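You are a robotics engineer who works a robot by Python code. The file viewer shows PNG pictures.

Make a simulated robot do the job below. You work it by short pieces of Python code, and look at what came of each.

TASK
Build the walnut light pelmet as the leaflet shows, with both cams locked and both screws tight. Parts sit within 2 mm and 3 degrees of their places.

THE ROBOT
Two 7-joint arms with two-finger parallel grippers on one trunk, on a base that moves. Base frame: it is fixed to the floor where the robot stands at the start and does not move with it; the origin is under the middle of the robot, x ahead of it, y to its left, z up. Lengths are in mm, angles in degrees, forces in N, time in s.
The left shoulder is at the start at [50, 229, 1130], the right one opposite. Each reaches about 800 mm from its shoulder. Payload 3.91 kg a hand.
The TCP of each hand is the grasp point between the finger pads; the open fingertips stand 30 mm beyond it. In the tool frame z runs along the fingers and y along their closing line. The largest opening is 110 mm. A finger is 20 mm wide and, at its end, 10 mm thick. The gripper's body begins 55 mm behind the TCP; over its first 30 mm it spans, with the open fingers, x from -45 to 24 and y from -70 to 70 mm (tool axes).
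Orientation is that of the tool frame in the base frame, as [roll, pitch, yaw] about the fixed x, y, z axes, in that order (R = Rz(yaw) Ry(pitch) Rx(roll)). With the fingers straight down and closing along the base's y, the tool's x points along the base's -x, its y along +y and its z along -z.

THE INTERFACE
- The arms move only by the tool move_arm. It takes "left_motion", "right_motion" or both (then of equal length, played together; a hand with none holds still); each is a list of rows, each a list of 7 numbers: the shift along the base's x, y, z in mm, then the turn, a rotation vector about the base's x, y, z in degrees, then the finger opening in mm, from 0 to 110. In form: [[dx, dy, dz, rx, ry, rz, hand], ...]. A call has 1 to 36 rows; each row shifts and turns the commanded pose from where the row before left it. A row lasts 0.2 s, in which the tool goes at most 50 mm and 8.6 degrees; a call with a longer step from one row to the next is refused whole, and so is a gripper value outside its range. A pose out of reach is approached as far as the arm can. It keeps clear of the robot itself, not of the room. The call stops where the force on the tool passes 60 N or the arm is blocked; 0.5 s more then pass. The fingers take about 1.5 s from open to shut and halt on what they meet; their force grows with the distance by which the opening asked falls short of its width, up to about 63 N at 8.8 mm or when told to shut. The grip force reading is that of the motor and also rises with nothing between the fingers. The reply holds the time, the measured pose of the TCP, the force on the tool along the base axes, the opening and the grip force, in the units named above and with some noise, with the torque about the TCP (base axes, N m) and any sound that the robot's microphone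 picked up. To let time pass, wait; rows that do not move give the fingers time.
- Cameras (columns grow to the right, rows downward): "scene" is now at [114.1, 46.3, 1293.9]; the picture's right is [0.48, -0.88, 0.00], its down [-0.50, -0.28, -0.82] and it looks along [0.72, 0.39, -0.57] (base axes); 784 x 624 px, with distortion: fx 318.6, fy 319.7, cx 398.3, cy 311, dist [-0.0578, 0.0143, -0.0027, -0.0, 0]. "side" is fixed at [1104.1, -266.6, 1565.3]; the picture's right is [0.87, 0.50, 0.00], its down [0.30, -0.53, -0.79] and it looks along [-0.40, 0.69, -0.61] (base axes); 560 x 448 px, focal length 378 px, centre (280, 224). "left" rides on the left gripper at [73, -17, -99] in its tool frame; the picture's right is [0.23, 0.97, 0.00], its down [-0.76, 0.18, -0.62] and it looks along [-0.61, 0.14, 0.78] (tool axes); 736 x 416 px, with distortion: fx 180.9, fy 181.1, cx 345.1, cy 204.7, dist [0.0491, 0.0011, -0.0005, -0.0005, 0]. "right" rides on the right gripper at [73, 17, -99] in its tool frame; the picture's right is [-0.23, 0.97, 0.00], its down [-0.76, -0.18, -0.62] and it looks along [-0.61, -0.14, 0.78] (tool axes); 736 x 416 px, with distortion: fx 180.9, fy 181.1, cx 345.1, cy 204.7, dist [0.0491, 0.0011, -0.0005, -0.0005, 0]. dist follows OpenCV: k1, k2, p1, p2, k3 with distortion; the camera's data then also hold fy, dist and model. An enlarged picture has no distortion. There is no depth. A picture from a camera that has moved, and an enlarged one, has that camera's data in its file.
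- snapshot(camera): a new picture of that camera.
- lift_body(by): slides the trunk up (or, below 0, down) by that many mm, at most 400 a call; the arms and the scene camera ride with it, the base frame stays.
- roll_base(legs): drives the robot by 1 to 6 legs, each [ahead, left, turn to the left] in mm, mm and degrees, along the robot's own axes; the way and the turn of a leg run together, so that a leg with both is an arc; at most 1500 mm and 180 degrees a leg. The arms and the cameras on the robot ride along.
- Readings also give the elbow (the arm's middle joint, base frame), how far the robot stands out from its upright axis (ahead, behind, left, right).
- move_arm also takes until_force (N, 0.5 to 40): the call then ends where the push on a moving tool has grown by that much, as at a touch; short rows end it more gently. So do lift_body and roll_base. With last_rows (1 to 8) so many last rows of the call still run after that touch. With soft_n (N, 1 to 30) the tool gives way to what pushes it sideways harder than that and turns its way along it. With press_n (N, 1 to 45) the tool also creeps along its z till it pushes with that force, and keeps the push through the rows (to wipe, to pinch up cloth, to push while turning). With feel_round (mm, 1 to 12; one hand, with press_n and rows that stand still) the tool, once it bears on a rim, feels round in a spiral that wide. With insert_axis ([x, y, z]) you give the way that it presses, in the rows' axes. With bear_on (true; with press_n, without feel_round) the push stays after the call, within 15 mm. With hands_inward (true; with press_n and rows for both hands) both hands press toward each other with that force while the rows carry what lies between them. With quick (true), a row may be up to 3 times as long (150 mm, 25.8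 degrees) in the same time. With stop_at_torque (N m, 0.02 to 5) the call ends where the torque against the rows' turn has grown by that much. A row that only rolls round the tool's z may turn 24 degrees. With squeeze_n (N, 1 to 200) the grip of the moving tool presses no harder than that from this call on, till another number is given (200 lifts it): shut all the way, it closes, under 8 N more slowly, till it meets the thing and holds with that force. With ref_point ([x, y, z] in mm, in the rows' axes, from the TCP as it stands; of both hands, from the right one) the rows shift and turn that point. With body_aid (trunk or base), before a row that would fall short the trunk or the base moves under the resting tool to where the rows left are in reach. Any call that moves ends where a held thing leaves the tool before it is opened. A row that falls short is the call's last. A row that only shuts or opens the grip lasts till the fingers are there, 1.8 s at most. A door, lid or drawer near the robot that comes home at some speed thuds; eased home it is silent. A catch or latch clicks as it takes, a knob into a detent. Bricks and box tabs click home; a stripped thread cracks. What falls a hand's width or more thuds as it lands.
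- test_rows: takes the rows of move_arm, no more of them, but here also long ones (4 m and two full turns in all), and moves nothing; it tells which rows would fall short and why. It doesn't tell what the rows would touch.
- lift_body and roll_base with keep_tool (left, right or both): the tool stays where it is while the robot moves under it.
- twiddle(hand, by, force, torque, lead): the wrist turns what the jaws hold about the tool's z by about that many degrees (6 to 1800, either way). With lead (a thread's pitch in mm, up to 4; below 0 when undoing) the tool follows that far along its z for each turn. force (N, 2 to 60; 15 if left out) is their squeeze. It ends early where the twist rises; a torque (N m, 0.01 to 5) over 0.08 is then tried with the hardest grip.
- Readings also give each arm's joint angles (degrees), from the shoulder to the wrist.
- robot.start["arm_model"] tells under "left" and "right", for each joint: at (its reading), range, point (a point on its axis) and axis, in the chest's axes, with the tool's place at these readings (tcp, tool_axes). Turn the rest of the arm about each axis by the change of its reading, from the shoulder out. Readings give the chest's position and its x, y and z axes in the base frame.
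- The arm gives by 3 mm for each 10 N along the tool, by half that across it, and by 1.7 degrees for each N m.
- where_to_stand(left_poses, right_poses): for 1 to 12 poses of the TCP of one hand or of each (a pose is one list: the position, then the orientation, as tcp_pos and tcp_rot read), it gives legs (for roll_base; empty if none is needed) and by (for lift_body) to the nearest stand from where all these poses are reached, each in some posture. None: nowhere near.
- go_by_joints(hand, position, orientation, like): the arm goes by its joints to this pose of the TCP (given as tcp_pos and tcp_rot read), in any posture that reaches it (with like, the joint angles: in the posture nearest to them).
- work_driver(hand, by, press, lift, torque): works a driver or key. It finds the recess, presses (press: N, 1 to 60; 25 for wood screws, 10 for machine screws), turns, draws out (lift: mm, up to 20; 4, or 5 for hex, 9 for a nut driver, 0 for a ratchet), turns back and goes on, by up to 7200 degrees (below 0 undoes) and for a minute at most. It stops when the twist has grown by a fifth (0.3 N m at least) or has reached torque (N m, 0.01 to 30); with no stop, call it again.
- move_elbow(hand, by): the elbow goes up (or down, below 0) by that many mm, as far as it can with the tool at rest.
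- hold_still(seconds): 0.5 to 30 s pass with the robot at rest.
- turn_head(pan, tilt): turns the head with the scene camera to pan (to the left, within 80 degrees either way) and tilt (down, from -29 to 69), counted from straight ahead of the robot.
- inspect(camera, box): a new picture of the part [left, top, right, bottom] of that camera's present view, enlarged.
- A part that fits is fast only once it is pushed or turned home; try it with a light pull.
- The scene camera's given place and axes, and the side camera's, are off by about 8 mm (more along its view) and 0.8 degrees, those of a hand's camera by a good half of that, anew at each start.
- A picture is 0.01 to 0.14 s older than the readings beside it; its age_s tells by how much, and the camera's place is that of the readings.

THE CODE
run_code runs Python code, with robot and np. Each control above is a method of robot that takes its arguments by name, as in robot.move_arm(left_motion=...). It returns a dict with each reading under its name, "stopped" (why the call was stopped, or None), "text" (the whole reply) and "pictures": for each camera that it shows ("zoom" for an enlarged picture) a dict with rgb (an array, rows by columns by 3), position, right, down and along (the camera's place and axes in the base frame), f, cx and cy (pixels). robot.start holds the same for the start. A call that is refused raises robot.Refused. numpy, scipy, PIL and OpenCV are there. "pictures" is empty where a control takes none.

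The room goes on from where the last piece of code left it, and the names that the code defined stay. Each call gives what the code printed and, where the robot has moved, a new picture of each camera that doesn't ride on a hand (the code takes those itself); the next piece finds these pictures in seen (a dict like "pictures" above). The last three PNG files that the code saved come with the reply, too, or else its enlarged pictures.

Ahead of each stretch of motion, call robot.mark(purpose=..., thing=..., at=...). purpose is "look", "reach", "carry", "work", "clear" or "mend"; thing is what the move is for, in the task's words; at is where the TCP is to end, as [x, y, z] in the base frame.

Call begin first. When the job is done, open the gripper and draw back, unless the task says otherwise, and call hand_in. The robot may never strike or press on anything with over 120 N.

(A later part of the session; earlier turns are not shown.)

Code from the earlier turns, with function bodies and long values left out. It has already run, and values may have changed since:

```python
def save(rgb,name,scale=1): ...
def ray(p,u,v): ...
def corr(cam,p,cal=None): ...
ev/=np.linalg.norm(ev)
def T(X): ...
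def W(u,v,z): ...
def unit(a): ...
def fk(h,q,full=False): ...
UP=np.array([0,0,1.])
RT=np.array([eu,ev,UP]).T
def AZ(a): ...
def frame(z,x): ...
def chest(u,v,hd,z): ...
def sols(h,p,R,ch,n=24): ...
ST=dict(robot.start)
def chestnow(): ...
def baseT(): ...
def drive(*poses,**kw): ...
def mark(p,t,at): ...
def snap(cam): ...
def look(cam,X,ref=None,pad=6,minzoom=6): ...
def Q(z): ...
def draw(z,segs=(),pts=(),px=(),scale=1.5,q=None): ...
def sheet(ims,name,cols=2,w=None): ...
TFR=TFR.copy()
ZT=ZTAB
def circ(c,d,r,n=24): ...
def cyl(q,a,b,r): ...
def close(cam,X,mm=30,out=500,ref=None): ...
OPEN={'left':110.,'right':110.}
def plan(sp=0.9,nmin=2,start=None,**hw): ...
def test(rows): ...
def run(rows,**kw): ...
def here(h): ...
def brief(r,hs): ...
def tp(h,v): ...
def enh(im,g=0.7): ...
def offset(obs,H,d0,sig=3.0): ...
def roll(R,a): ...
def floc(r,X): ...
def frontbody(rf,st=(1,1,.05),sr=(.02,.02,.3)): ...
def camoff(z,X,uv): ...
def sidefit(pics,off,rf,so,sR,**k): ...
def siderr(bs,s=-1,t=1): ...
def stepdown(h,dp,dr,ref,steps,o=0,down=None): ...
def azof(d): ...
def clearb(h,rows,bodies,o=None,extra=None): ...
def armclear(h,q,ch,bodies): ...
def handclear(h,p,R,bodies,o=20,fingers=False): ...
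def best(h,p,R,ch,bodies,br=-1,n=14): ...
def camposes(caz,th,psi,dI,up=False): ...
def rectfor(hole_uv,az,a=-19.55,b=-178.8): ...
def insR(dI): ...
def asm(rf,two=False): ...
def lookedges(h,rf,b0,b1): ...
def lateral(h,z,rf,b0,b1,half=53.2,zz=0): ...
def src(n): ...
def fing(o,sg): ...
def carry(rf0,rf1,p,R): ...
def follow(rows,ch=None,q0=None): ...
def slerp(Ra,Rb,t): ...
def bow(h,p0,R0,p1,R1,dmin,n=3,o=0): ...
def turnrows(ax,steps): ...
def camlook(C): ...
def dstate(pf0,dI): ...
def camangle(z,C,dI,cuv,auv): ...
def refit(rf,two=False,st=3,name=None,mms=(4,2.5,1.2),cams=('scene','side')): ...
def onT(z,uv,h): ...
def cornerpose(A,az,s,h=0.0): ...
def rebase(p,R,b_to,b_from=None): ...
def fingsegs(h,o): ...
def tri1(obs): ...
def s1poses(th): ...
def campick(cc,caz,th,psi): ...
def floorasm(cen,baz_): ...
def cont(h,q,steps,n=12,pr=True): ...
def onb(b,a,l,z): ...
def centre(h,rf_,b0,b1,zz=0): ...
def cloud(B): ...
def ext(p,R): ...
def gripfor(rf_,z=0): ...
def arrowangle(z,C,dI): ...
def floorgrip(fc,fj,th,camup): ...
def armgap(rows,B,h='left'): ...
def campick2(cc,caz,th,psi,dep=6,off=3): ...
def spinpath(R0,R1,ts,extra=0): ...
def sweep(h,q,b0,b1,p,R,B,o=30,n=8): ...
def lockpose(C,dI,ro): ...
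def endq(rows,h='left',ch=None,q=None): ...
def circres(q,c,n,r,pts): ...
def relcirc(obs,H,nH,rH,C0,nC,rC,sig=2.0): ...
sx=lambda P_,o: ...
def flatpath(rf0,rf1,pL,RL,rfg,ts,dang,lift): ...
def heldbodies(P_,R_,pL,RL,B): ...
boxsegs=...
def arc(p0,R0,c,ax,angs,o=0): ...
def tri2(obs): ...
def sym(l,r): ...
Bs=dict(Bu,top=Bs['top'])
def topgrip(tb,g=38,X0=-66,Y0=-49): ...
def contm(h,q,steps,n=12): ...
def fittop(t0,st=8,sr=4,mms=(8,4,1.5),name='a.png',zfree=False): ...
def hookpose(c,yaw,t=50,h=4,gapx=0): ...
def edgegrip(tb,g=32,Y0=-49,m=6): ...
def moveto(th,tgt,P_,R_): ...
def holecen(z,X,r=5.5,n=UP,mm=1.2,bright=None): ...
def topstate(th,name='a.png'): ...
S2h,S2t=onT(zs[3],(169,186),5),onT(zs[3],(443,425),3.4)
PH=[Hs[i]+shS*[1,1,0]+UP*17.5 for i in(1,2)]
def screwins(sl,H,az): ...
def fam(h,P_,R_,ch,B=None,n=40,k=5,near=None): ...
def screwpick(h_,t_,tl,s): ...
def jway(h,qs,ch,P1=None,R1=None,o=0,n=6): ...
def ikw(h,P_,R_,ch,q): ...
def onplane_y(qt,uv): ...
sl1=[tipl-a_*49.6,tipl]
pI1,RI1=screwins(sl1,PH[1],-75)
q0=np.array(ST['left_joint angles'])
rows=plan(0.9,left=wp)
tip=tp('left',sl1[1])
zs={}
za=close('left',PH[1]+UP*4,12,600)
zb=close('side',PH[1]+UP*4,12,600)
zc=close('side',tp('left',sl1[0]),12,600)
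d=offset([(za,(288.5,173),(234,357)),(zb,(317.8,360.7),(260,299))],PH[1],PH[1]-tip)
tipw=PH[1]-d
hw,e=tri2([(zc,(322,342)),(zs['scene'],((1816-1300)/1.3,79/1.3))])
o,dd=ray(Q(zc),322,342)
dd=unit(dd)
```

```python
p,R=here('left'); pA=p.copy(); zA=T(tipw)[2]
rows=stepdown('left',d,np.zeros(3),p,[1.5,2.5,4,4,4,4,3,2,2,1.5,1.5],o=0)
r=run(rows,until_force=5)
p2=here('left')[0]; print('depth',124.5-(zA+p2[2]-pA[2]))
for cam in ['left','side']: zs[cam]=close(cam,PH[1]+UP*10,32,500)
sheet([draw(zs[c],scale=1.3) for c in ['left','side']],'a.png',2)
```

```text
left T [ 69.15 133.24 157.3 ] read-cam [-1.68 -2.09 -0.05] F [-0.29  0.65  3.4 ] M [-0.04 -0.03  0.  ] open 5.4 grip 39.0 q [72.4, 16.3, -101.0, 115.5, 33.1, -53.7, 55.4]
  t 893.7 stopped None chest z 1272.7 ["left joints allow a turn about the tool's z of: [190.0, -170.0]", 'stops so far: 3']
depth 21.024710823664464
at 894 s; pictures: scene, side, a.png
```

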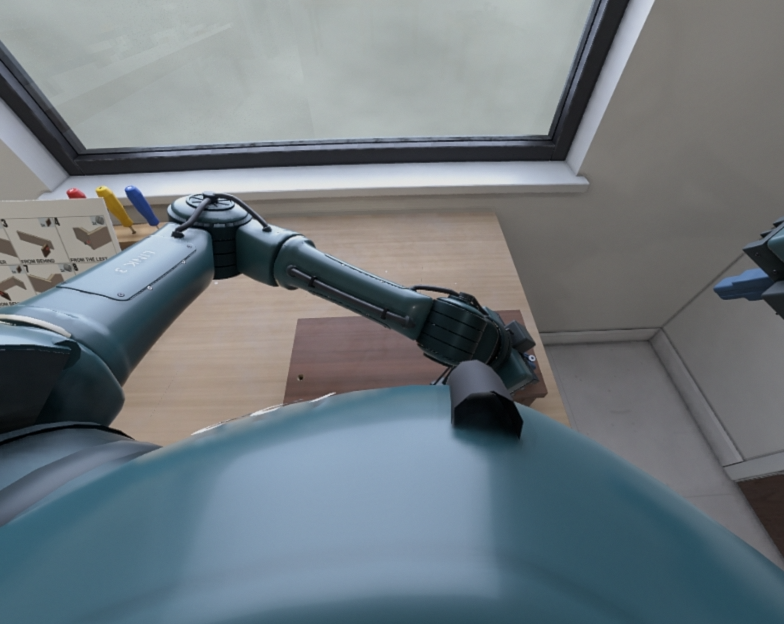

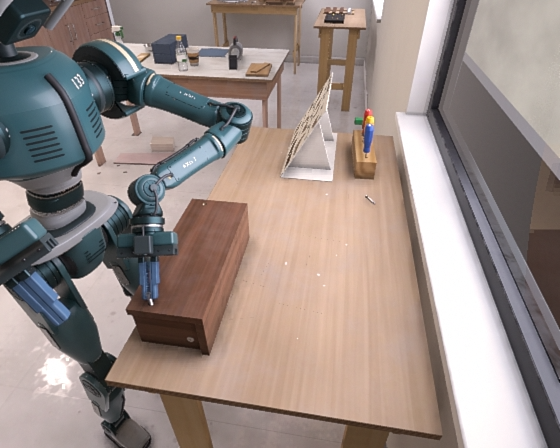

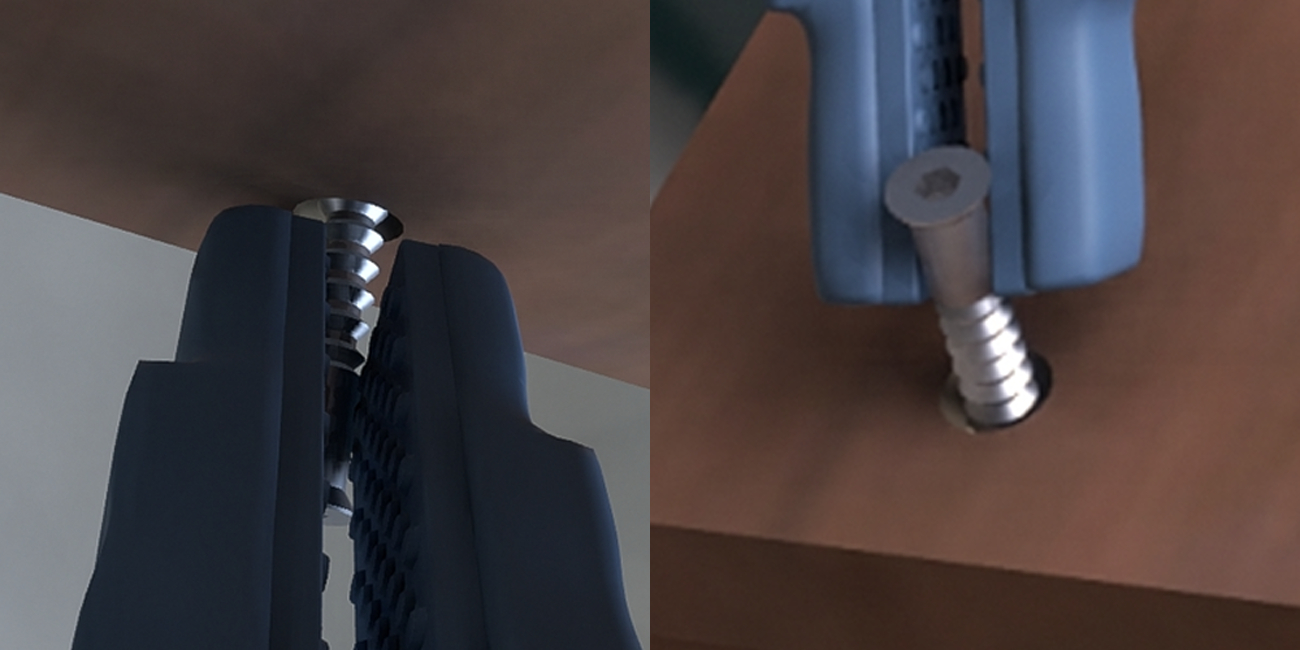

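```python
B2=dict(Bs)
B2['scr1']=dict(o=PH[1],R=RT,lo=np.array([-5,-5,0.]),hi=np.array([5,5,29.]))
print({k:(np.round(v['lo']).tolist(),np.round(v['hi']).tolist(),np.round(T(v['o'])).tolist()) for k,v in Bs.items() if k[0] in 'lx'})
for b in [(-228,600,-36),(-228,560,-36),(-228,520,-30),(-235,560,-25)]:
    ch=chest(*b,1272)
    for tl in (20,30,38):
        P_,R_,sl=screwpick(S2h,S2t,tl,11)
        s_=[x for x in sols('left',P_,R_,ch,14) if x[1][1]<100]
        out=sorted([(round(armclear('left',q,ch,Bs)),round(m),np.round(q).astype(int).tolist()) for m,q,el in s_],reverse=True)[:2]
        wr=P_-R_[:,2]*190; sh=ch[0]+ch[1]@fk('left',q0,True)[2][1]
        print(b,tl,'dist %d'%np.linalg.norm(wr-sh),'hand %d'%handclear('left',P_,R_,{k:v for k,v in Bs.items()},20,False),out)
```

```text
{'leaf': ([225, 846, 0], [300, 1268, 150], [0.0, 0.0, 0.0]), 'leaf2': ([295, 846, 0], [382, 1268, 274], [0.0, 0.0, 0.0]), 'leaf3': ([380, 846, 0], [414, 1268, 120], [0.0, 0.0, 0.0]), 'xrack': ([483, 882, 0], [556, 1160, 70], [0.0, 0.0, 0.0]), 'xT': ([478, 1110, 114], [558, 1133, 141], [0.0, 0.0, 0.0]), 'xred': ([510, 1036, 70], [542, 1067, 197], [0.0, 0.0, 0.0]), 'xblue': ([512, 900, 70], [546, 934, 197], [0.0, 0.0, 0.0]), 'xsill': ([664, 0, 62], [800, 1340, 94], [0.0, 0.0, 0.0]), 'xyel': ([511, 970, 70], [542, 1001, 199], [0.0, 0.0, 0.0])}
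(-228, 600, -36) 20 dist 599 hand 43 [(25, 28, [63, 23, 92, 30, -49, -69, 98]), (21, 28, [56, 24, 71, 30, -27, -73, 103])]
(-228, 600, -36) 30 dist 589 hand 25 [(6, 36, [67, 22, 110, 38, 128, 67, -97]), (6, 36, [64, 21, 102, 38, -43, -70, 85])]
(-228, 600, -36) 38 dist 586 hand 20 [(-13, 26, [69, 25, 121, 41, -51, -67, 72]), (-14, 39, [59, 21, 99, 41, -29, -73, 80])]
(-228, 560, -36) 20 dist 604 hand 43 [(29, 23, [68, 30, 117, 25, -74, -64, 93]), (29, 23, [65, 29, 106, 25, -63, -66, 94])]
(-228, 560, -36) 30 dist 596 hand 25 [(8, 30, [67, 29, 117, 33, -59, -66, 81]), (8, 26, [69, 30, 121, 33, 117, 65, -100])]
(-228, 560, -36) 38 dist 594 hand 20 [(-12, 33, [63, 29, 113, 35, -42, -71, 75]), (-13, 16, [69, 33, 131, 35, -62, -65, 71])]
(-228, 520, -30) 20 dist 623 hand 43 []
(-228, 520, -30) 30 dist 616 hand 25 []
(-228, 520, -30) 38 dist 614 hand 20 []
(-235, 560, -25) 20 dist 637 hand 43 []
(-235, 560, -25) 30 dist 627 hand 25 []
(-235, 560, -25) 38 dist 623 hand 20 []
at 894 s; pictures: none, as the robot has not moved
```

```python
print({k:v for k,v in ST.items() if 'out' in k or 'stand' in k or 'base' in k})
def bestarm(h,P_,R_,ch,B,n=14,k=2,cond=None):
    s_=[x for x in sols(h,P_,R_,ch,n) if x[1][1]<100 and x[0]>12 and (cond is None or cond(x[1]))]
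    return sorted([(round(armclear(h,q,ch,B)),round(m),np.round(q).astype(int).tolist()) for m,q,el in s_],reverse=True)[:k]
for b in [(-228,540,-42),(-228,500,-45),(-228,540,-48),(-228,480,-52)]:
    ch=chest(*b,1272)
    for tl in (12,18,25):
        P_,R_,sl=screwpick(S2h,S2t,tl,11)
        wr=P_-R_[:,2]*190; sh=ch[0]+ch[1]@fk('left',q0,True)[2][1]
        print(b,tl,'dist %d'%np.linalg.norm(wr-sh),'hand %d'%handclear('left',P_,R_,{k:v for k,v in Bs.items()},20,False),bestarm('left',P_,R_,ch,Bs))
save(seen['side']['rgb'][:, :300],'a.png',2.2)
```

```text
{'stands out': [425.0, 295.0, 354.0, 598.0], "right joints allow a turn about the tool's z of": [250.0, -80.0], "left joints allow a turn about the tool's z of": [190.0, -170.0], 'left hand out of reach, approached as far as the arm can': "row 1 (row 1: the arm would meet the robot's body; short by 273.0 mm and 0.0 degrees)"}
(-228, 540, -42) 12 dist 605 hand 63 [(57, 21, [61, 37, 99, 23, -60, -70, 99]), (55, 21, [56, 37, 84, 23, -43, -73, 101])]
(-228, 540, -42) 18 dist 599 hand 50 [(-2, 28, [34, 57, -21, 30, -103, 65, -58]), (-3, 28, [52, 64, -80, 30, -59, 54, -60])]
(-228, 540, -42) 25 dist 593 hand 29 [(31, 29, [66, 36, 118, 35, -62, -68, 80]), (29, 22, [56, 34, 97, 35, 142, 75, -94])]
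(-228, 500, -45) 12 dist 610 hand 63 [(59, 13, [54, 47, 94, 15, -48, -71, 99]), (52, 13, [44, 50, 45, 15, 6, -73, 106])]
(-228, 500, -45) 18 dist 605 hand 50 [(39, 22, [39, 46, 60, 24, 3, -77, 101]), (26, 14, [64, 65, -133, 24, -6, 52, -79])]
(-228, 500, -45) 25 dist 601 hand 29 [(31, 26, [50, 44, 100, 28, -34, -75, 85]), (-1, 26, [48, 71, -96, 28, -23, 50, -80])]
(-228, 540, -48) 12 dist 597 hand 63 [(69, 30, [55, 39, 97, 32, 130, 75, -86]), (69, 13, [71, 45, 134, 32, -96, -62, 90])]
(-228, 540, -48) 18 dist 591 hand 50 [(57, 35, [60, 39, 111, 37, -57, -72, 85]), (57, 30, [63, 41, 117, 37, -66, -70, 83])]
(-228, 540, -48) 25 dist 587 hand 29 [(38, 34, [58, 40, 113, 40, -49, -74, 79]), (29, 33, [41, 38, 84, 40, -12, -82, 91])]
(-228, 480, -52) 12 dist 610 hand 63 []
(-228, 480, -52) 18 dist 607 hand 50 [(56, 15, [51, 57, 132, 21, -70, -69, 84]), (55, 19, [44, 55, 114, 21, -48, -73, 87])]
(-228, 480, -52) 25 dist 605 hand 29 [(33, 21, [35, 54, 104, 23, -22, -77, 85]), (21, 16, [46, 74, -131, 23, 23, 55, -95])]
at 894 s; pictures: a.png
```

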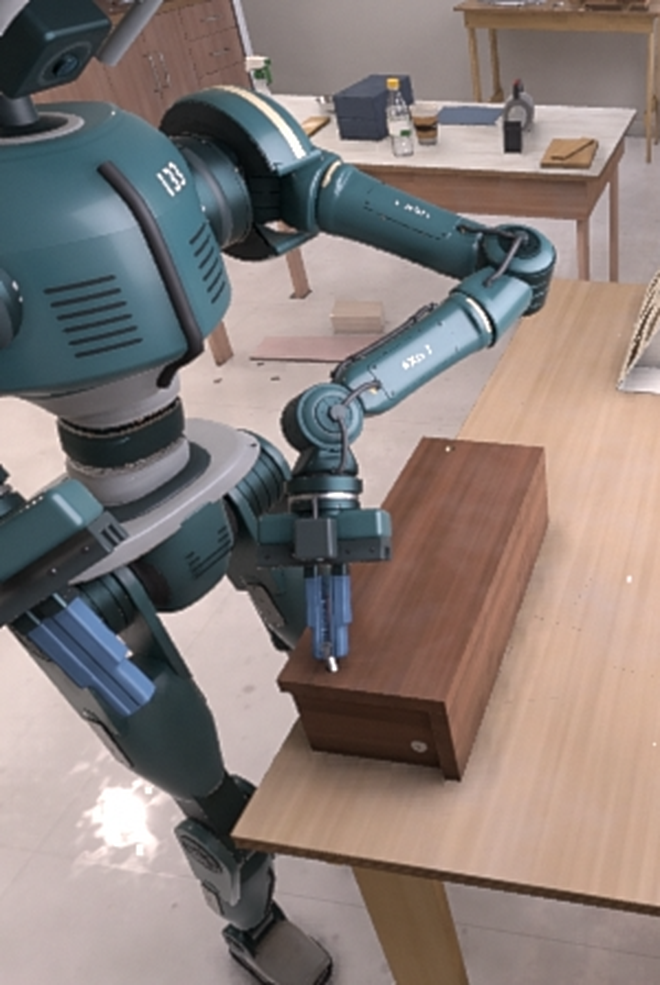

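```python
sp=snap('side'); qs=corr('side',sp); b=baseT(); c0=W(b[0],b[1],0); fw=AZ(b[2]); lf=AZ(b[2]+90)
for nm,uv in [('left hip',(285/2.2,468/2.2)),('right hip',(15/2.2,610/2.2)),('disk l',(250/2.2,435/2.2)),('disk r',(20/2.2,560/2.2))]:
    o,dd=ray(qs,*uv); X=o+dd*(((c0-o)@fw)/(dd@fw)); print(nm,round((X-c0)@lf),round(X[2]-ZT))
nat=lambda q:q[2]<0
for b in [(-228,580,-42,1272),(-228,540,-48,1272),(-235,520,-55,1272),(-228,500,-42,1190),(-228,460,-42,1160),(-228,470,-48,1190)]:
    ch=chest(*b)
    for tl in (8,15):
        P_,R_,sl=screwpick(S2h,S2t,tl,6.5)
        wr=P_-R_[:,2]*190; sh=ch[0]+ch[1]@fk('left',q0,True)[2][1]
        print(b,tl,'dist %d'%np.linalg.norm(wr-sh),'hand %d'%handclear('left',P_,R_,Bs,20,False),bestarm('left',P_,R_,ch,Bs,24,2,nat))
for b in [(-228,870,40,1272),(-228,840,44,1272)]:
    ch=chest(*b)
    for tl in (15,25):
        P_,R_,sl=screwpick(S2h,S2t,tl,6.5)
        print('right',b,tl,bestarm('right',P_,R_,ch,Bs,24,3))
```

```text
left hip 193 26
right hip -187 97
disk l 154 106
disk r -159 144
(-228, 580, -42, 1272) 8 dist 604 hand 57 [(20, 23, [69, 55, -118, 25, -44, 56, -54]), (19, 23, [67, 55, -111, 25, -50, 57, -53])]
(-228, 580, -42, 1272) 15 dist 594 hand 56 [(0, 15, [74, 60, -129, 35, 149, -47, 121]), (-4, 30, [70, 61, -117, 35, -41, 48, -56])]
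(-228, 540, -48, 1272) 8 dist 600 hand 57 [(31, 27, [58, 68, -103, 29, -49, 56, -58]), (28, 27, [54, 68, -91, 29, -56, 58, -56])]
(-228, 540, -48, 1272) 15 dist 592 hand 56 [(8, 34, [57, 73, -104, 36, -40, 49, -63]), (2, 34, [40, 73, -72, 36, -58, 53, -58])]
(-235, 520, -55, 1272) 8 dist 606 hand 57 [(55, 21, [53, 73, -121, 23, -18, 56, -70]), (52, 21, [47, 73, -107, 23, -28, 57, -68])]
(-235, 520, -55, 1272) 15 dist 600 hand 56 [(29, 28, [43, 78, -103, 30, -20, 51, -74]), (27, 28, [35, 78, -89, 30, -27, 52, -73])]
(-228, 500, -42, 1190) 8 dist 593 hand 57 [(31, 30, [39, 58, -4, 35, 51, -85, 124]), (27, 31, [39, 60, -11, 35, -122, 84, -54])]
(-228, 500, -42, 1190) 15 dist 585 hand 56 [(-1, 39, [76, 75, -107, 41, -55, 59, -57]), (-1, 39, [30, 66, -15, 41, 76, -76, 127])]
(-228, 460, -42, 1160) 8 dist 598 hand 57 [(41, 22, [88, 72, -125, 31, -50, 67, -61]), (40, 29, [44, 66, -21, 31, -113, 84, -58])]
(-228, 460, -42, 1160) 15 dist 591 hand 56 [(21, 32, [31, 66, -2, 37, 66, -83, 120]), (21, 32, [31, 66, -2, 37, 66, -83, 120])]
(-228, 470, -48, 1190) 8 dist 594 hand 57 [(37, 32, [52, 80, -77, 34, -65, 67, -59]), (36, 32, [22, 74, -16, 34, -97, 77, -57])]
(-228, 470, -48, 1190) 15 dist 588 hand 56 [(20, 24, [82, 84, -123, 39, 139, -58, 114]), (18, 37, [62, 84, -97, 39, -49, 60, -64])]
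right (-228, 870, 40, 1272) 15 [(44, 30, [55, 44, -56, 32, -125, 71, 83]), (41, 30, [51, 41, -39, 32, 41, -74, -100]), (40, 21, [76, 44, -126, 32, 109, -56, -95])]
right (-228, 870, 40, 1272) 25 [(24, 38, [61, 47, -81, 40, -120, 68, 98]), (23, 38, [70, 47, -104, 40, 76, -62, -80]), (23, 38, [54, 45, -61, 40, 46, -72, -86])]
right (-228, 840, 44, 1272) 15 [(54, 35, [63, 51, -87, 37, -102, 65, 91]), (54, 35, [57, 50, -72, 37, 67, -69, -91]), (53, 35, [52, 48, -56, 37, 56, -72, -93])]
right (-228, 840, 44, 1272) 25 [(30, 42, [60, 50, -81, 44, 60, -69, -78]), (30, 42, [60, 50, -83, 44, 61, -68, -78]), (29, 42, [56, 50, -73, 44, 56, -71, -80])]
at 894 s; pictures: none, as the robot has not moved
```

```python
p,R=here('left'); OPEN['left']=24
ex=plan(0.9,left=[(p-R[:,2]*35+UP*4,R,24),(p-R[:,2]*60+UP*35,R,24)])
rows={'left':np.vstack([[0,0,0,0,0,0,24],ex['left']])}; print(np.round(rows['left'],1))
mark('clear','first screw',p-R[:,2]*60+UP*35)
r=run(rows)
for cam in ['side','scene']: zs[cam]=close(cam,PH[1]+UP*14,30,500)
sheet([draw(zs[c],cyl(Q(zs[c]),PH[1],PH[1]+UP*29,3.5)+circ(PH[1],UP,5.5),scale=1.3) for c in ['side','scene']],'a.png',2)
```

```text
[[  0.    0.    0.    0.    0.    0.   24. ]
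 [ -4.5   6.3   9.5   0.    0.    0.   24. ]
 [-11.6  16.1  30.7   0.    0.    0.   24. ]
 [ -6.    8.3  28.8   0.    0.    0.   24. ]
 [ -2.    2.7   9.6   0.    0.    0.   24. ]]
  left T [ 59.36 171.02 233.91] read-cam [-1.81 -0.42  0.85] F [-0.49  0.4  -0.3 ] M [-0.04  0.03  0.01] open 24.4 grip 0.2 q [81.1, 22.9, -95.2, 128.9, 43.4, -60.5, 56.4]
  t 895.8 stopped None chest z 1272.0 ["left joints allow a turn about the tool's z of: [270.0, -170.0]", 'stops so far: 3']
at 896 s; pictures: scene, side, a.png
```

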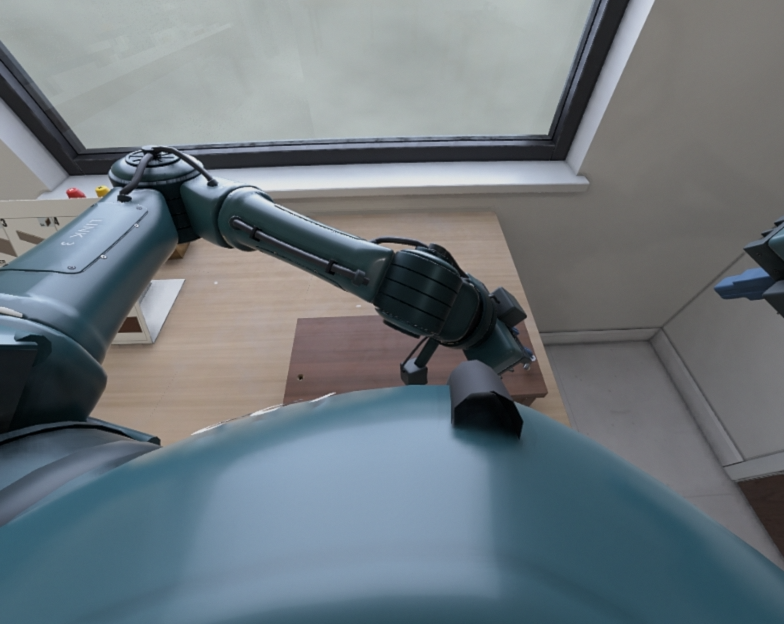

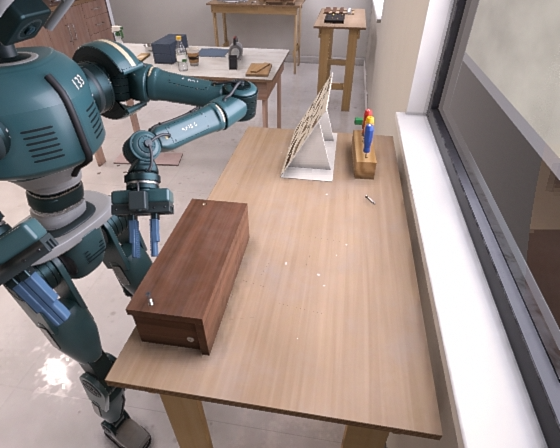

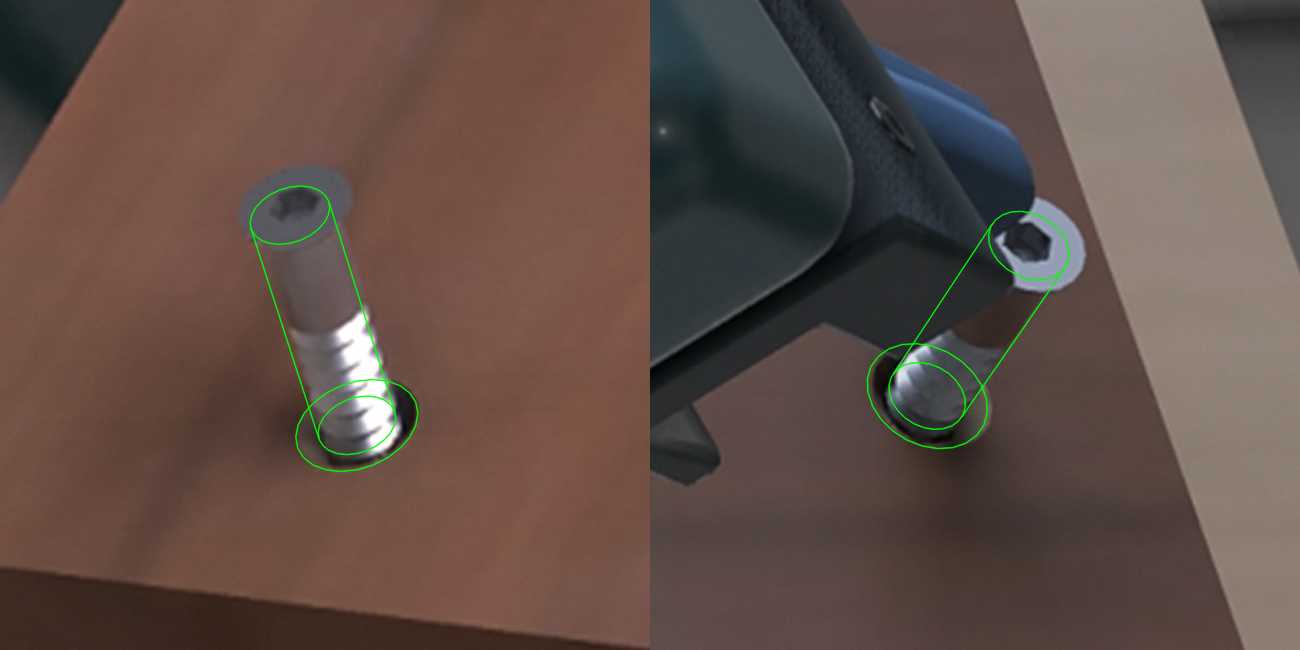

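```python
Bs['scr1']=B2['scr1']
q0=np.array(ST['left_joint angles'])
for b in [(-228,530,-52,1272),(-225,520,-54,1272),(-228,550,-50,1272)]:
    ch=chest(*b)
    for tl in (6,10):
        P_,R_,sl=screwpick(S2h,S2t,tl,6.0)
        wr=P_-R_[:,2]*190; sh=ch[0]+ch[1]@fk('left',q0,True)[2][1]
        print(b,tl,'dist %d'%np.linalg.norm(wr-sh),np.round(T(sh)),bestarm('left',P_,R_,ch,Bs,30,3,nat))
        Rf=roll(R_,180); print('      flipped',bestarm('left',P_,Rf,ch,Bs,30,2,nat), round(handclear('left',P_,Rf,Bs,20,False)))
```

```text
(-228, 530, -52, 1272) 6 dist 601 [-17. 632. 431.] [(53, 14, [66, 70, -133, 28, -22, 54, -65]), (46, 26, [56, 72, -108, 28, -40, 56, -61]), (44, 26, [53, 72, -102, 28, -44, 57, -60])]
      flipped [(50, 24, [62, 71, -123, 28, -30, 55, 117]), (47, 20, [59, 72, -114, 28, 144, -55, -62])] 43
(-228, 530, -52, 1272) 10 dist 596 [-17. 632. 431.] [(38, 19, [65, 74, -128, 33, -23, 50, -67]), (34, 31, [57, 75, -111, 33, -34, 52, -64]), (23, 31, [30, 74, -62, 33, -62, 57, -58])]
      flipped [(33, 21, [54, 75, -107, 33, 143, -52, -63]), (28, 31, [42, 75, -84, 33, 131, -54, -60])] 34
(-225, 520, -54, 1272) 6 dist 599 [-10. 614. 431.] [(54, 13, [58, 75, -119, 30, 151, -54, 115]), (42, 28, [31, 75, -68, 30, -58, 59, -59]), (41, 28, [28, 75, -62, 30, -62, 59, -58])]
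      flipped [(54, 13, [58, 75, -119, 30, 151, -54, -65]), (47, 28, [44, 76, -91, 30, 135, -56, -61])] 43
(-225, 520, -54, 1272) 10 dist 595 [-10. 614. 431.] [(43, 18, [63, 77, -129, 34, -19, 50, -70]), (42, 22, [61, 77, -125, 34, -21, 50, -69]), (33, 32, [36, 79, -83, 34, -43, 53, -63])]
      flipped [(38, 32, [50, 78, -106, 34, -32, 51, 114]), (36, 20, [45, 79, -97, 34, 144, -52, -65])] 34
(-228, 550, -50, 1272) 6 dist 599 [-20. 659. 431.] [(36, 28, [62, 69, -113, 30, -43, 55, -56]), (25, 28, [39, 68, -60, 30, -77, 63, -51]), (24, 28, [37, 68, -55, 30, -81, 64, -51])]
      flipped [(38, 25, [64, 69, -116, 30, 139, -55, -57]), (34, 28, [58, 69, -104, 30, 130, -56, -55])] 43
(-228, 550, -50, 1272) 10 dist 594 [-20. 659. 431.] [(27, 24, [67, 71, -123, 35, -33, 50, -61]), (22, 28, [59, 73, -106, 35, 136, -52, 122]), (13, 33, [40, 72, -70, 35, 115, -57, 127])]
      flipped [(25, 23, [63, 72, -115, 35, 141, -51, -59]), (22, 28, [59, 73, -106, 35, 136, -52, -58])] 34
at 896 s; pictures: none, as the robot has not moved
```

```python
b2=(-227,525,-53)
P_,R_,sl=screwpick(S2h,S2t,7,6.0); pk2=P_; Rk2=roll(R_,180); sl2=[Rk2.T@(S2h-pk2),Rk2.T@(S2t-pk2)]; print(T(pk2),sl2)
mark('reach','second screw',pk2)
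r=drive(b2); brief(r,['left','right'])
```

```text
[541.27 748.87  31.  ] [array([15.35, -0.  , 24.31]), array([-35.18,  -0.  ,  32.12])]
drive [[-90. 176. -38.]] -> [-224.38  520.93  -52.97] None
  left T [-81.39 209.36 232.22] read-cam [-0.99 -1.31  0.93] F [ 0.06 -0.13  0.3 ] M [-0.02  0.01  0.04] open 24.4 grip 0.1 q [81.1, 22.9, -95.2, 128.9, 43.4, -60.5, 56.4]
  right T [-232.82   19.35  328.44] read-cam [-0.48 -0.04  0.71] F [-0.91 -0.4   0.  ] M [-0.01 -0.04 -0.04] open 0.0 grip 46.9 q [95.3, 85.0, -82.4, 137.7, 71.9, -77.4, -85.6]
  t 898.2 stopped None chest z 1272.2 ['stops so far: 3']
at 898 s; pictures: scene, side
```

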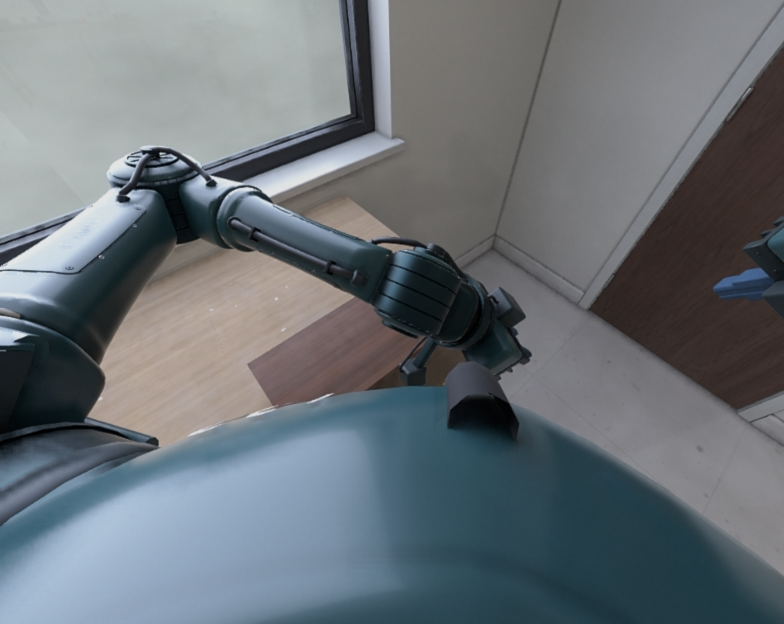

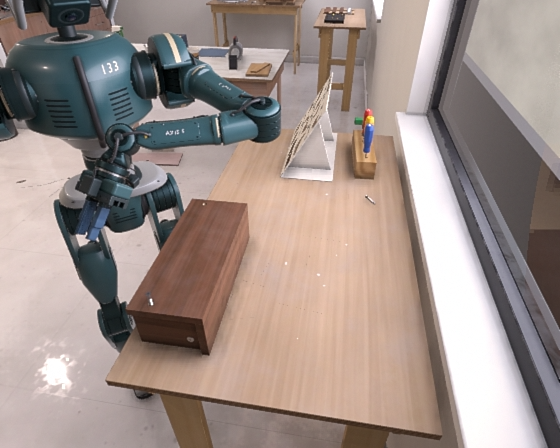

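```python
ch=chestnow(); q0=np.array(ST['left_joint angles']); p,R=here('left')
qa=ikw('left',pk2+UP*70,Rk2,ch,np.array([66,72,-125,36,-28,55,115.]))
qb=ikw('left',pk2+UP*70,Rk2,ch,np.array([62,72,-118,36,144,-55,-62.]))
opts={}
for nm,qq in (('a',qa),('b',qb)):
    wp=jway('left',[q0,qq],ch,pk2+UP*70,Rk2,o=20,n=8)+[(pk2+UP*14,Rk2,20)]
    print([np.round(T(w[0])).tolist() for w in wp])
    rows=plan(0.9,left=wp); opts[nm]=rows; test(rows); follow(rows); clearb('left',rows,Bs); armgap(rows,Bs)
mid=W(250,520,235)
wp=[(mid,slerp(R,Rk2,0.55),20),(pk2+UP*70+(mid-pk2)*0.1,Rk2,20),(pk2+UP*14,Rk2,20)]
rows=plan(0.9,left=wp); opts['c']=rows; test(rows); follow(rows); clearb('left',rows,Bs); armgap(rows,Bs)
```

```text
ik [90, 86, -130, 46, -54, 58, 128] 0.0
  ik [83, 86, -121, 46, 124, -59, -52] 0.0
[[11.0, 142.0, 229.0], [122.0, 112.0, 224.0], [236.0, 123.0, 213.0], [345.0, 174.0, 193.0], [441.0, 265.0, 163.0], [515.0, 396.0, 130.0], [553.0, 563.0, 106.0], [541.0, 749.0, 101.0], [541.0, 749.0, 45.0]]
test(32 rows): every row is in reach
   left [ 81.  24. -95. 128.  43. -60.  56.] 0.0 el [247. 456. 382.]
   left [ 72.  41. -90. 109.  27. -34.  57.] 0.0 el [279. 544. 355.]
   left [  85.   55. -111.   88.   40.   -2.   46.] 0.0 el [298. 616. 407.]
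   left [ 104.   63. -147.   72.    5.   22.   87.] 0.0 el [296. 663. 451.]
   left [ 105.   78. -147.   58.  -35.   42.  118.] 0.0 el [276. 739. 435.]
   left [  80.   76. -145.   37.  -24.   51.  116.] 0.0 el [275. 736. 400.]
   left [  76.   75. -144.   35.  -21.   51.  114.] 0.0 el [277. 731. 394.]
t112 t101 t86 s68 s49 s48 t52 t44 t38 t34 t53 t83 t114 t134 t130 t127 t124 t121 t112 t103 t96 t89 t83 t78 t75 t72 t71 t70 t67 t40 t20 t14
arm [197, 192, 185, 177, 167, 157, 148, 140, 133, 132, 139, 151, 166, 184, 202, 220, 221, 205, 193, 181, 169, 157, 145, 133, 119, 104, 89, 74, 62, 56, 54, 54]
[[26.0, 194.0, 180.0], [136.0, 211.0, 137.0], [241.0, 256.0, 104.0], [335.0, 324.0, 82.0], [414.0, 411.0, 71.0], [476.0, 513.0, 70.0], [519.0, 627.0, 80.0], [541.0, 749.0, 101.0], [541.0, 749.0, 45.0]]
test(28 rows): every row is in reach
   left [ 81.  24. -96. 128.  44. -60.  56.] 0.0 el [247. 455. 385.]
   left [  84.   36. -104.  113.   60.  -58.   36.] 0.0 el [278. 512. 401.]
   left [  84.   49. -108.   96.   77.  -58.   13.] 0.0 el [295. 583. 401.]
   left [  81.   63. -109.   79.   92.  -60.  -10.] 0.0 el [295. 660. 400.]
   left [  76.   77. -107.   62.  106.  -60.  -31.] 0.0 el [277. 733. 405.]
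   left [  65.   83. -110.   41.  131.  -56.  -56.] 0.0 el [262. 764. 401.]
   left [  59.   78. -110.   36.  139.  -54.  -60.] 0.0 el [268. 748. 383.]
t112 t93 t56 t30 t12 t-2 t-8 t-8 f-8 t16 t28 t52 t52 t47 t44 t41 t39 t39 t40 t42 t45 t49 t54 t60 t66 t40 t20 t14
arm [199, 198, 189, 179, 169, 160, 151, 142, 133, 129, 132, 141, 156, 175, 175, 163, 150, 139, 129, 120, 112, 103, 92, 76, 59, 46, 44, 44]
test(25 rows): left hand would fall short: row 5, 6, 7, 8, 9, 10, 11, 12, 13, 14 (row 5: joint 4 at its end (1 is at the shoulder); short by 21.0 mm and 2.0 degrees; another posture of the arm reaches the last pose; with body_aid the robot looks for a place from which the rows are in reach)
   left [ 81.  24. -95. 130.  44. -61.  57.] 0.0 el [249. 458. 384.]
   left [ 74.  62. -85. 144.  63. -60.  39.] 17.0 el [294. 656. 390.]
   left [ 42. 109. -58. 143.  90. -44.   5.] 0.0 el [196. 841. 503.]
   left [ 42. 116. -71. 115. 110. -45. -24.] 0.0 el [175. 852. 523.]
   left [ 40.  98. -74.  70. 115. -55. -38.] 0.0 el [230. 815. 452.]
   left [ 38.  78. -76.  36. 124. -57. -56.] 0.0 el [260. 758. 370.]
t114 t107 t89 t79 t77 t77 t77 t76 t76 t75 t74 t74 t89 t114 l136 l116 l97 l80 l63 l54 l54 l56 t37 t19 t14
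arm [199, 202, 207, 213, 210, 160, 115, 95, 112, 152, 180, 187, 183, 173, 160, 145, 131, 117, 102, 87, 72, 54, 41, 37, 37]
at 898 s; pictures: scene, side
```

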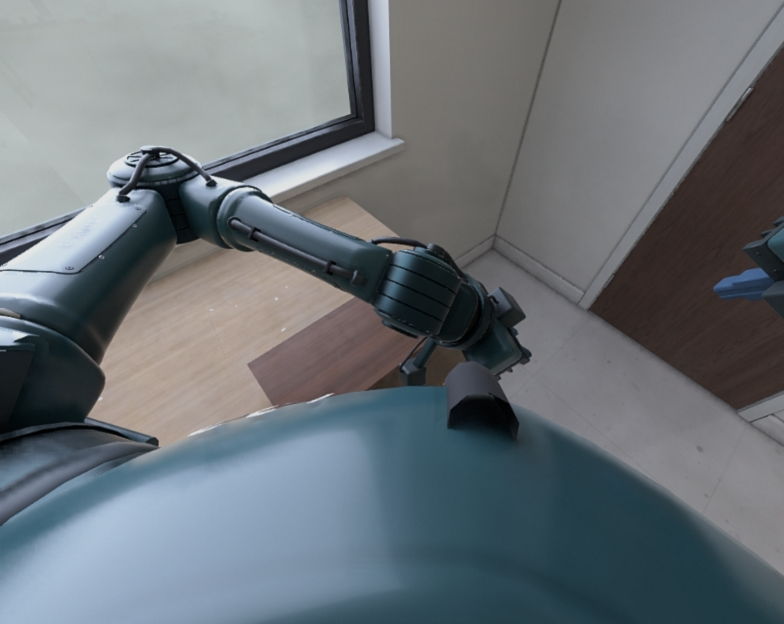

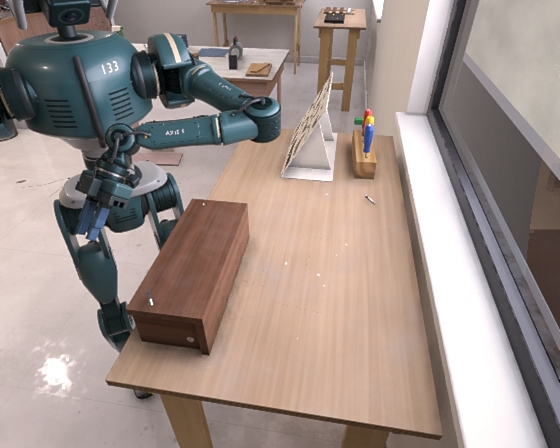

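```python
for b3 in [(-228,740,-36),(-228,720,-44)]:
    ch3=chest(*b3,1272)
    for az in (-70,-90,-110):
        pI,RI=screwins(sl2,PH[0],az); print(b3,az,'hand',round(handclear('left',pI-UP*21,RI,Bs,6,False)),round(handclear('left',pI-UP*21,RI,Bs,6,True),1))
        fam('left',pI,RI,ch3,Bs,n=24,k=4)
    for ax in (90,-90,30,-30,150,-150):
        Rd=frame(-UP,AZ(ax)); Pd=W(529.9,918,168); print('  driver x az',ax,'hand',round(handclear('left',Pd,Rd,{k:v for k,v in Bs.items() if k!='xblue'},42,True)),bestarm('left',Pd,Rd,ch3,Bs,20,2,nat))
```

```text
(-228, 740, -36) -70 hand 50 3.8
    m22 [5, 23, -57, 121, -36, -36, -128] [38, 961, 142] 80
    m22 [8, 25, -61, 121, -38, -38, -123] [57, 959, 148] 86
    m22 [35, 32, -88, 121, -43, -55, -97] [160, 922, 207] 24
    m22 [44, 31, -97, 121, -42, -60, -90] [185, 902, 232] 29
(-228, 740, -36) -90 hand 64 3.8
    m25 [26, 38, -69, 119, -22, -19, -120] [146, 972, 205] 34
    m25 [36, 41, -81, 119, -37, -23, -98] [178, 959, 233] 34
    m25 [33, 40, -78, 119, -33, -22, -104] [169, 964, 225] 31
    m25 [34, 40, -79, 119, -35, -22, -101] [173, 962, 228] 32
(-228, 740, -36) -110 hand 40 3.8
    m34 [41, 43, -78, 109, -39, 8, -92] [194, 958, 253] 39
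    m34 [40, 42, -77, 109, -44, 8, -88] [191, 959, 250] 39
    m34 [5, 17, -27, 109, -99, 48, -61] [30, 938, 135] 73
    m34 [14, 29, -42, 109, 90, -33, 121] [93, 962, 165] 60
  driver x az 90 hand 37 [(71, 20, [95, 54, -127, 39, 118, -73, -74]), (61, 37, [87, 57, -105, 39, -77, 78, 107])]
  driver x az -90 hand 28 [(52, 33, [79, 57, -85, 39, -90, 82, -72]), (35, 26, [68, 55, -57, 39, -109, 89, -73])]
  driver x az 30 hand 15 [(63, 37, [89, 56, -110, 39, 106, -77, -133]), (49, 31, [76, 57, -78, 39, -95, 84, 48])]
  driver x az -30 hand 15 [(64, 36, [90, 56, -111, 39, -73, 76, -13]), (50, 31, [77, 57, -80, 39, -94, 84, -12])]
  driver x az 150 hand 15 [(53, 33, [79, 57, -87, 39, 91, -82, -12]), (52, 33, [79, 57, -86, 39, 90, -82, -12])]
  driver x az -150 hand 15 [(68, 27, [93, 55, -120, 39, -67, 74, -134]), (59, 36, [86, 57, -102, 39, -80, 79, -132])]
(-228, 720, -44) -70 hand 50 3.8
    m15 [-30, -5, -21, 128, 19, -24, 146] [-158, 920, 156] 139
    m15 [4, 35, -59, 128, -48, -44, -112] [100, 950, 169] 64
    m15 [9, 37, -65, 128, -49, -48, -107] [123, 941, 179] 44
    m15 [13, 39, -70, 128, 131, 51, 76] [138, 934, 186] 32
(-228, 720, -44) -90 hand 64 3.8
    m17 [2, 42, -47, 126, -12, -16, -139] [119, 977, 192] 52
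    m17 [8, 46, -54, 126, -26, -18, -121] [144, 972, 207] 37
    m17 [9, 46, -55, 126, -28, -18, -118] [147, 971, 209] 36
    m17 [16, 49, -64, 126, -40, -22, -103] [172, 962, 227] 31
(-228, 720, -44) -110 hand 40 3.8
    m26 [34, 55, -74, 118, 11, 5, -143] [216, 948, 274] 17
    m26 [27, 54, -65, 118, -35, 6, -100] [202, 955, 258] 31
    m26 [5, 42, -37, 118, 97, -24, 118] [131, 967, 195] 42
    m26 [20, 51, -57, 118, 119, -10, 103] [186, 961, 241] 36
  driver x az 90 hand 37 [(54, 33, [71, 74, -78, 49, -90, 82, 108]), (48, 31, [62, 73, -64, 49, 85, -84, -72])]
  driver x az -90 hand 28 [(75, 13, [105, 71, -134, 49, -66, 71, -74]), (71, 23, [99, 73, -124, 49, 109, -73, 107])]
  driver x az 30 hand 15 [(64, 38, [88, 74, -105, 49, 101, -77, -132]), (52, 33, [68, 74, -74, 49, -91, 82, 48])]
  driver x az -30 hand 15 [(71, 24, [99, 73, -123, 49, -71, 73, -13])]
  driver x az 150 hand 15 [(70, 25, [98, 73, -122, 49, 108, -74, -13]), (54, 34, [72, 74, -80, 49, 91, -81, -12])]
  driver x az -150 hand 15 [(41, 28, [54, 72, -50, 49, 78, -87, 48]), (25, 23, [45, 68, -32, 49, -112, 92, -134])]
at 898 s; pictures: none, as the robot has not moved
```

```python
a_=unit(W(375,0,272)-W(225,0,0)); Rl=np.array([a_,ev,np.cross(a_,ev)]).T
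Bs['leaf']=dict(o=W(225,846,0),R=Rl,lo=np.array([0,0,-8.]),hi=np.array([312,422,8.]))
Bs['leaf2']=dict(o=TFR,R=RT,lo=np.array([330,846,0.]),hi=np.array([385,1268,200.]))
wp=jway('left',[q0,qb],ch,pk2+UP*70,Rk2,o=20,n=8)
zz=[228,218,200,175,148,124,108,101]
wp=[(W(*T(P)[:2],z_),R_,o) for (P,R_,o),z_ in zip(wp,zz)]
wp=wp[:-1]+[(pk2+UP*66+(wp[-2][0]-pk2)*0.15*np.array([1,1,0]),Rk2,20),(pk2+UP*16,Rk2,20)]
rows=plan(0.9,left=wp); test(rows); follow(rows); clearb('left',rows,Bs); armgap(rows,Bs)
sp=snap('side'); z=look('side',[W(225,846,0),W(414,846,0),W(375,846,272),W(375,1268,272)]); 
save(draw(z,sum([boxsegs(Bs[k]['o'],Bs[k]['R'],Bs[k]['lo'],Bs[k]['hi']) for k in ('leaf','leaf2','leaf3')],[]) if True else []),'a.png')
```

```text
test(27 rows): every row is in reach
   left [ 82.  24. -95. 129.  45. -60.  55.] 0.0 el [247. 455. 387.]
   left [ 91.  39. -99. 115.  72. -64.  32.] 0.0 el [284. 525. 435.]
   left [  92.   55. -103.  100.   85.  -71.    9.] 0.0 el [299. 612. 433.]
   left [  88.   70. -105.   83.   93.  -71.  -11.] 0.0 el [291. 691. 421.]
   left [  81.   81. -106.   64.  104.  -65.  -32.] 0.0 el [269. 753. 416.]
   left [  63.   80. -112.   38.  137.  -54.  -58.] 0.0 el [267. 753. 391.]
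   left [  60.   78. -112.   36.  140.  -54.  -60.] 0.0 el [268. 749. 385.]
t114 t100 t78 t72 t67 t63 t58 t52 t47 t60 t84 t111 t136 t131 t122 t113 t105 t97 t91 t85 t80 t75 t71 t65 t40 t22 t16
arm [201, 211, 218, 223, 227, 228, 228, 225, 222, 222, 224, 213, 199, 186, 174, 163, 154, 147, 139, 129, 116, 101, 83, 64, 52, 47, 46]
Traceback (most recent call last):
  File "code321", line 10, in <module>
    save(draw(z,sum([boxsegs(Bs[k]['o'],Bs[k]['R'],Bs[k]['lo'],Bs[k]['hi']) for k in ('leaf','leaf2','leaf3')],[]) if True else []),'a.png')
                     ~~~~~~~^^^^^^^^^^^^^^^^^^^^^^^^^^^^^^^^^^^^^^^^^^^^^^^
TypeError: boxsegs() takes 1 positional argument but 4 were given
at 898 s; pictures: scene, side, 3112_zoom.png
```

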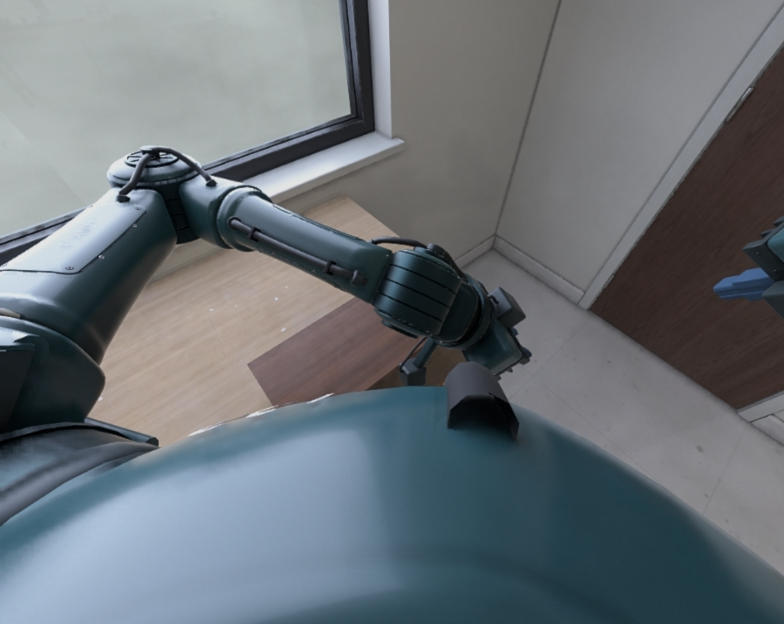

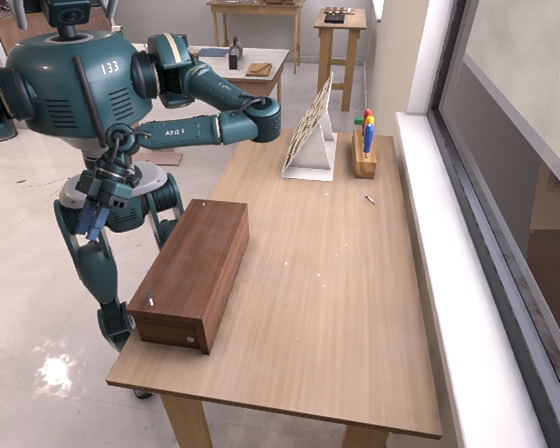

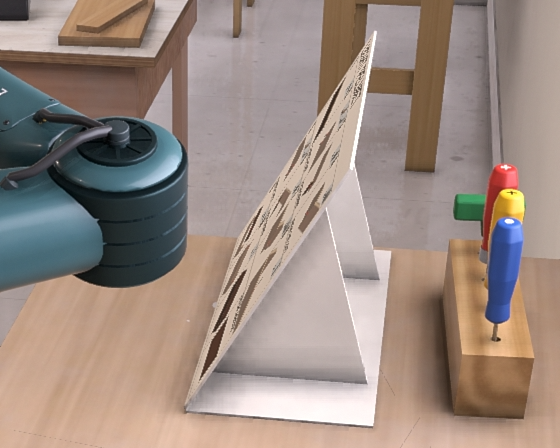

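```python
r=run(rows)
print(T(np.array(ST['left_elbow'])) if 'left_elbow' in ST else [k for k in ST if 'elb' in k], armclear('left',np.array(ST['left_joint angles']),chestnow(),Bs))
for cam in ['left','side']: zs[cam]=close(cam,(S2h+S2t)/2+UP*4,42,500)
sheet([draw(zs[c],cyl(Q(zs[c]),S2h,S2t,3.5),scale=1.5) for c in ['left','side']],'a.png',2)
```

```text
left T [540.53 749.26  48.92] read-cam [-0.02 -1.29 -0.07] F [0.45 0.04 0.2 ] M [ 0.   -0.02 -0.02] open 20.2 grip 0.0 q [54.9, 79.4, -102.8, 37.3, 134.9, -54.0, -58.4]
  t 903.9 stopped None chest z 1272.8 ["left joints allow a turn about the tool's z of: [110.0, -230.0]", 'stops so far: 3']
[264.61 753.56 385.75] 42.27488765838972
at 904 s; pictures: scene, side, a.png
```

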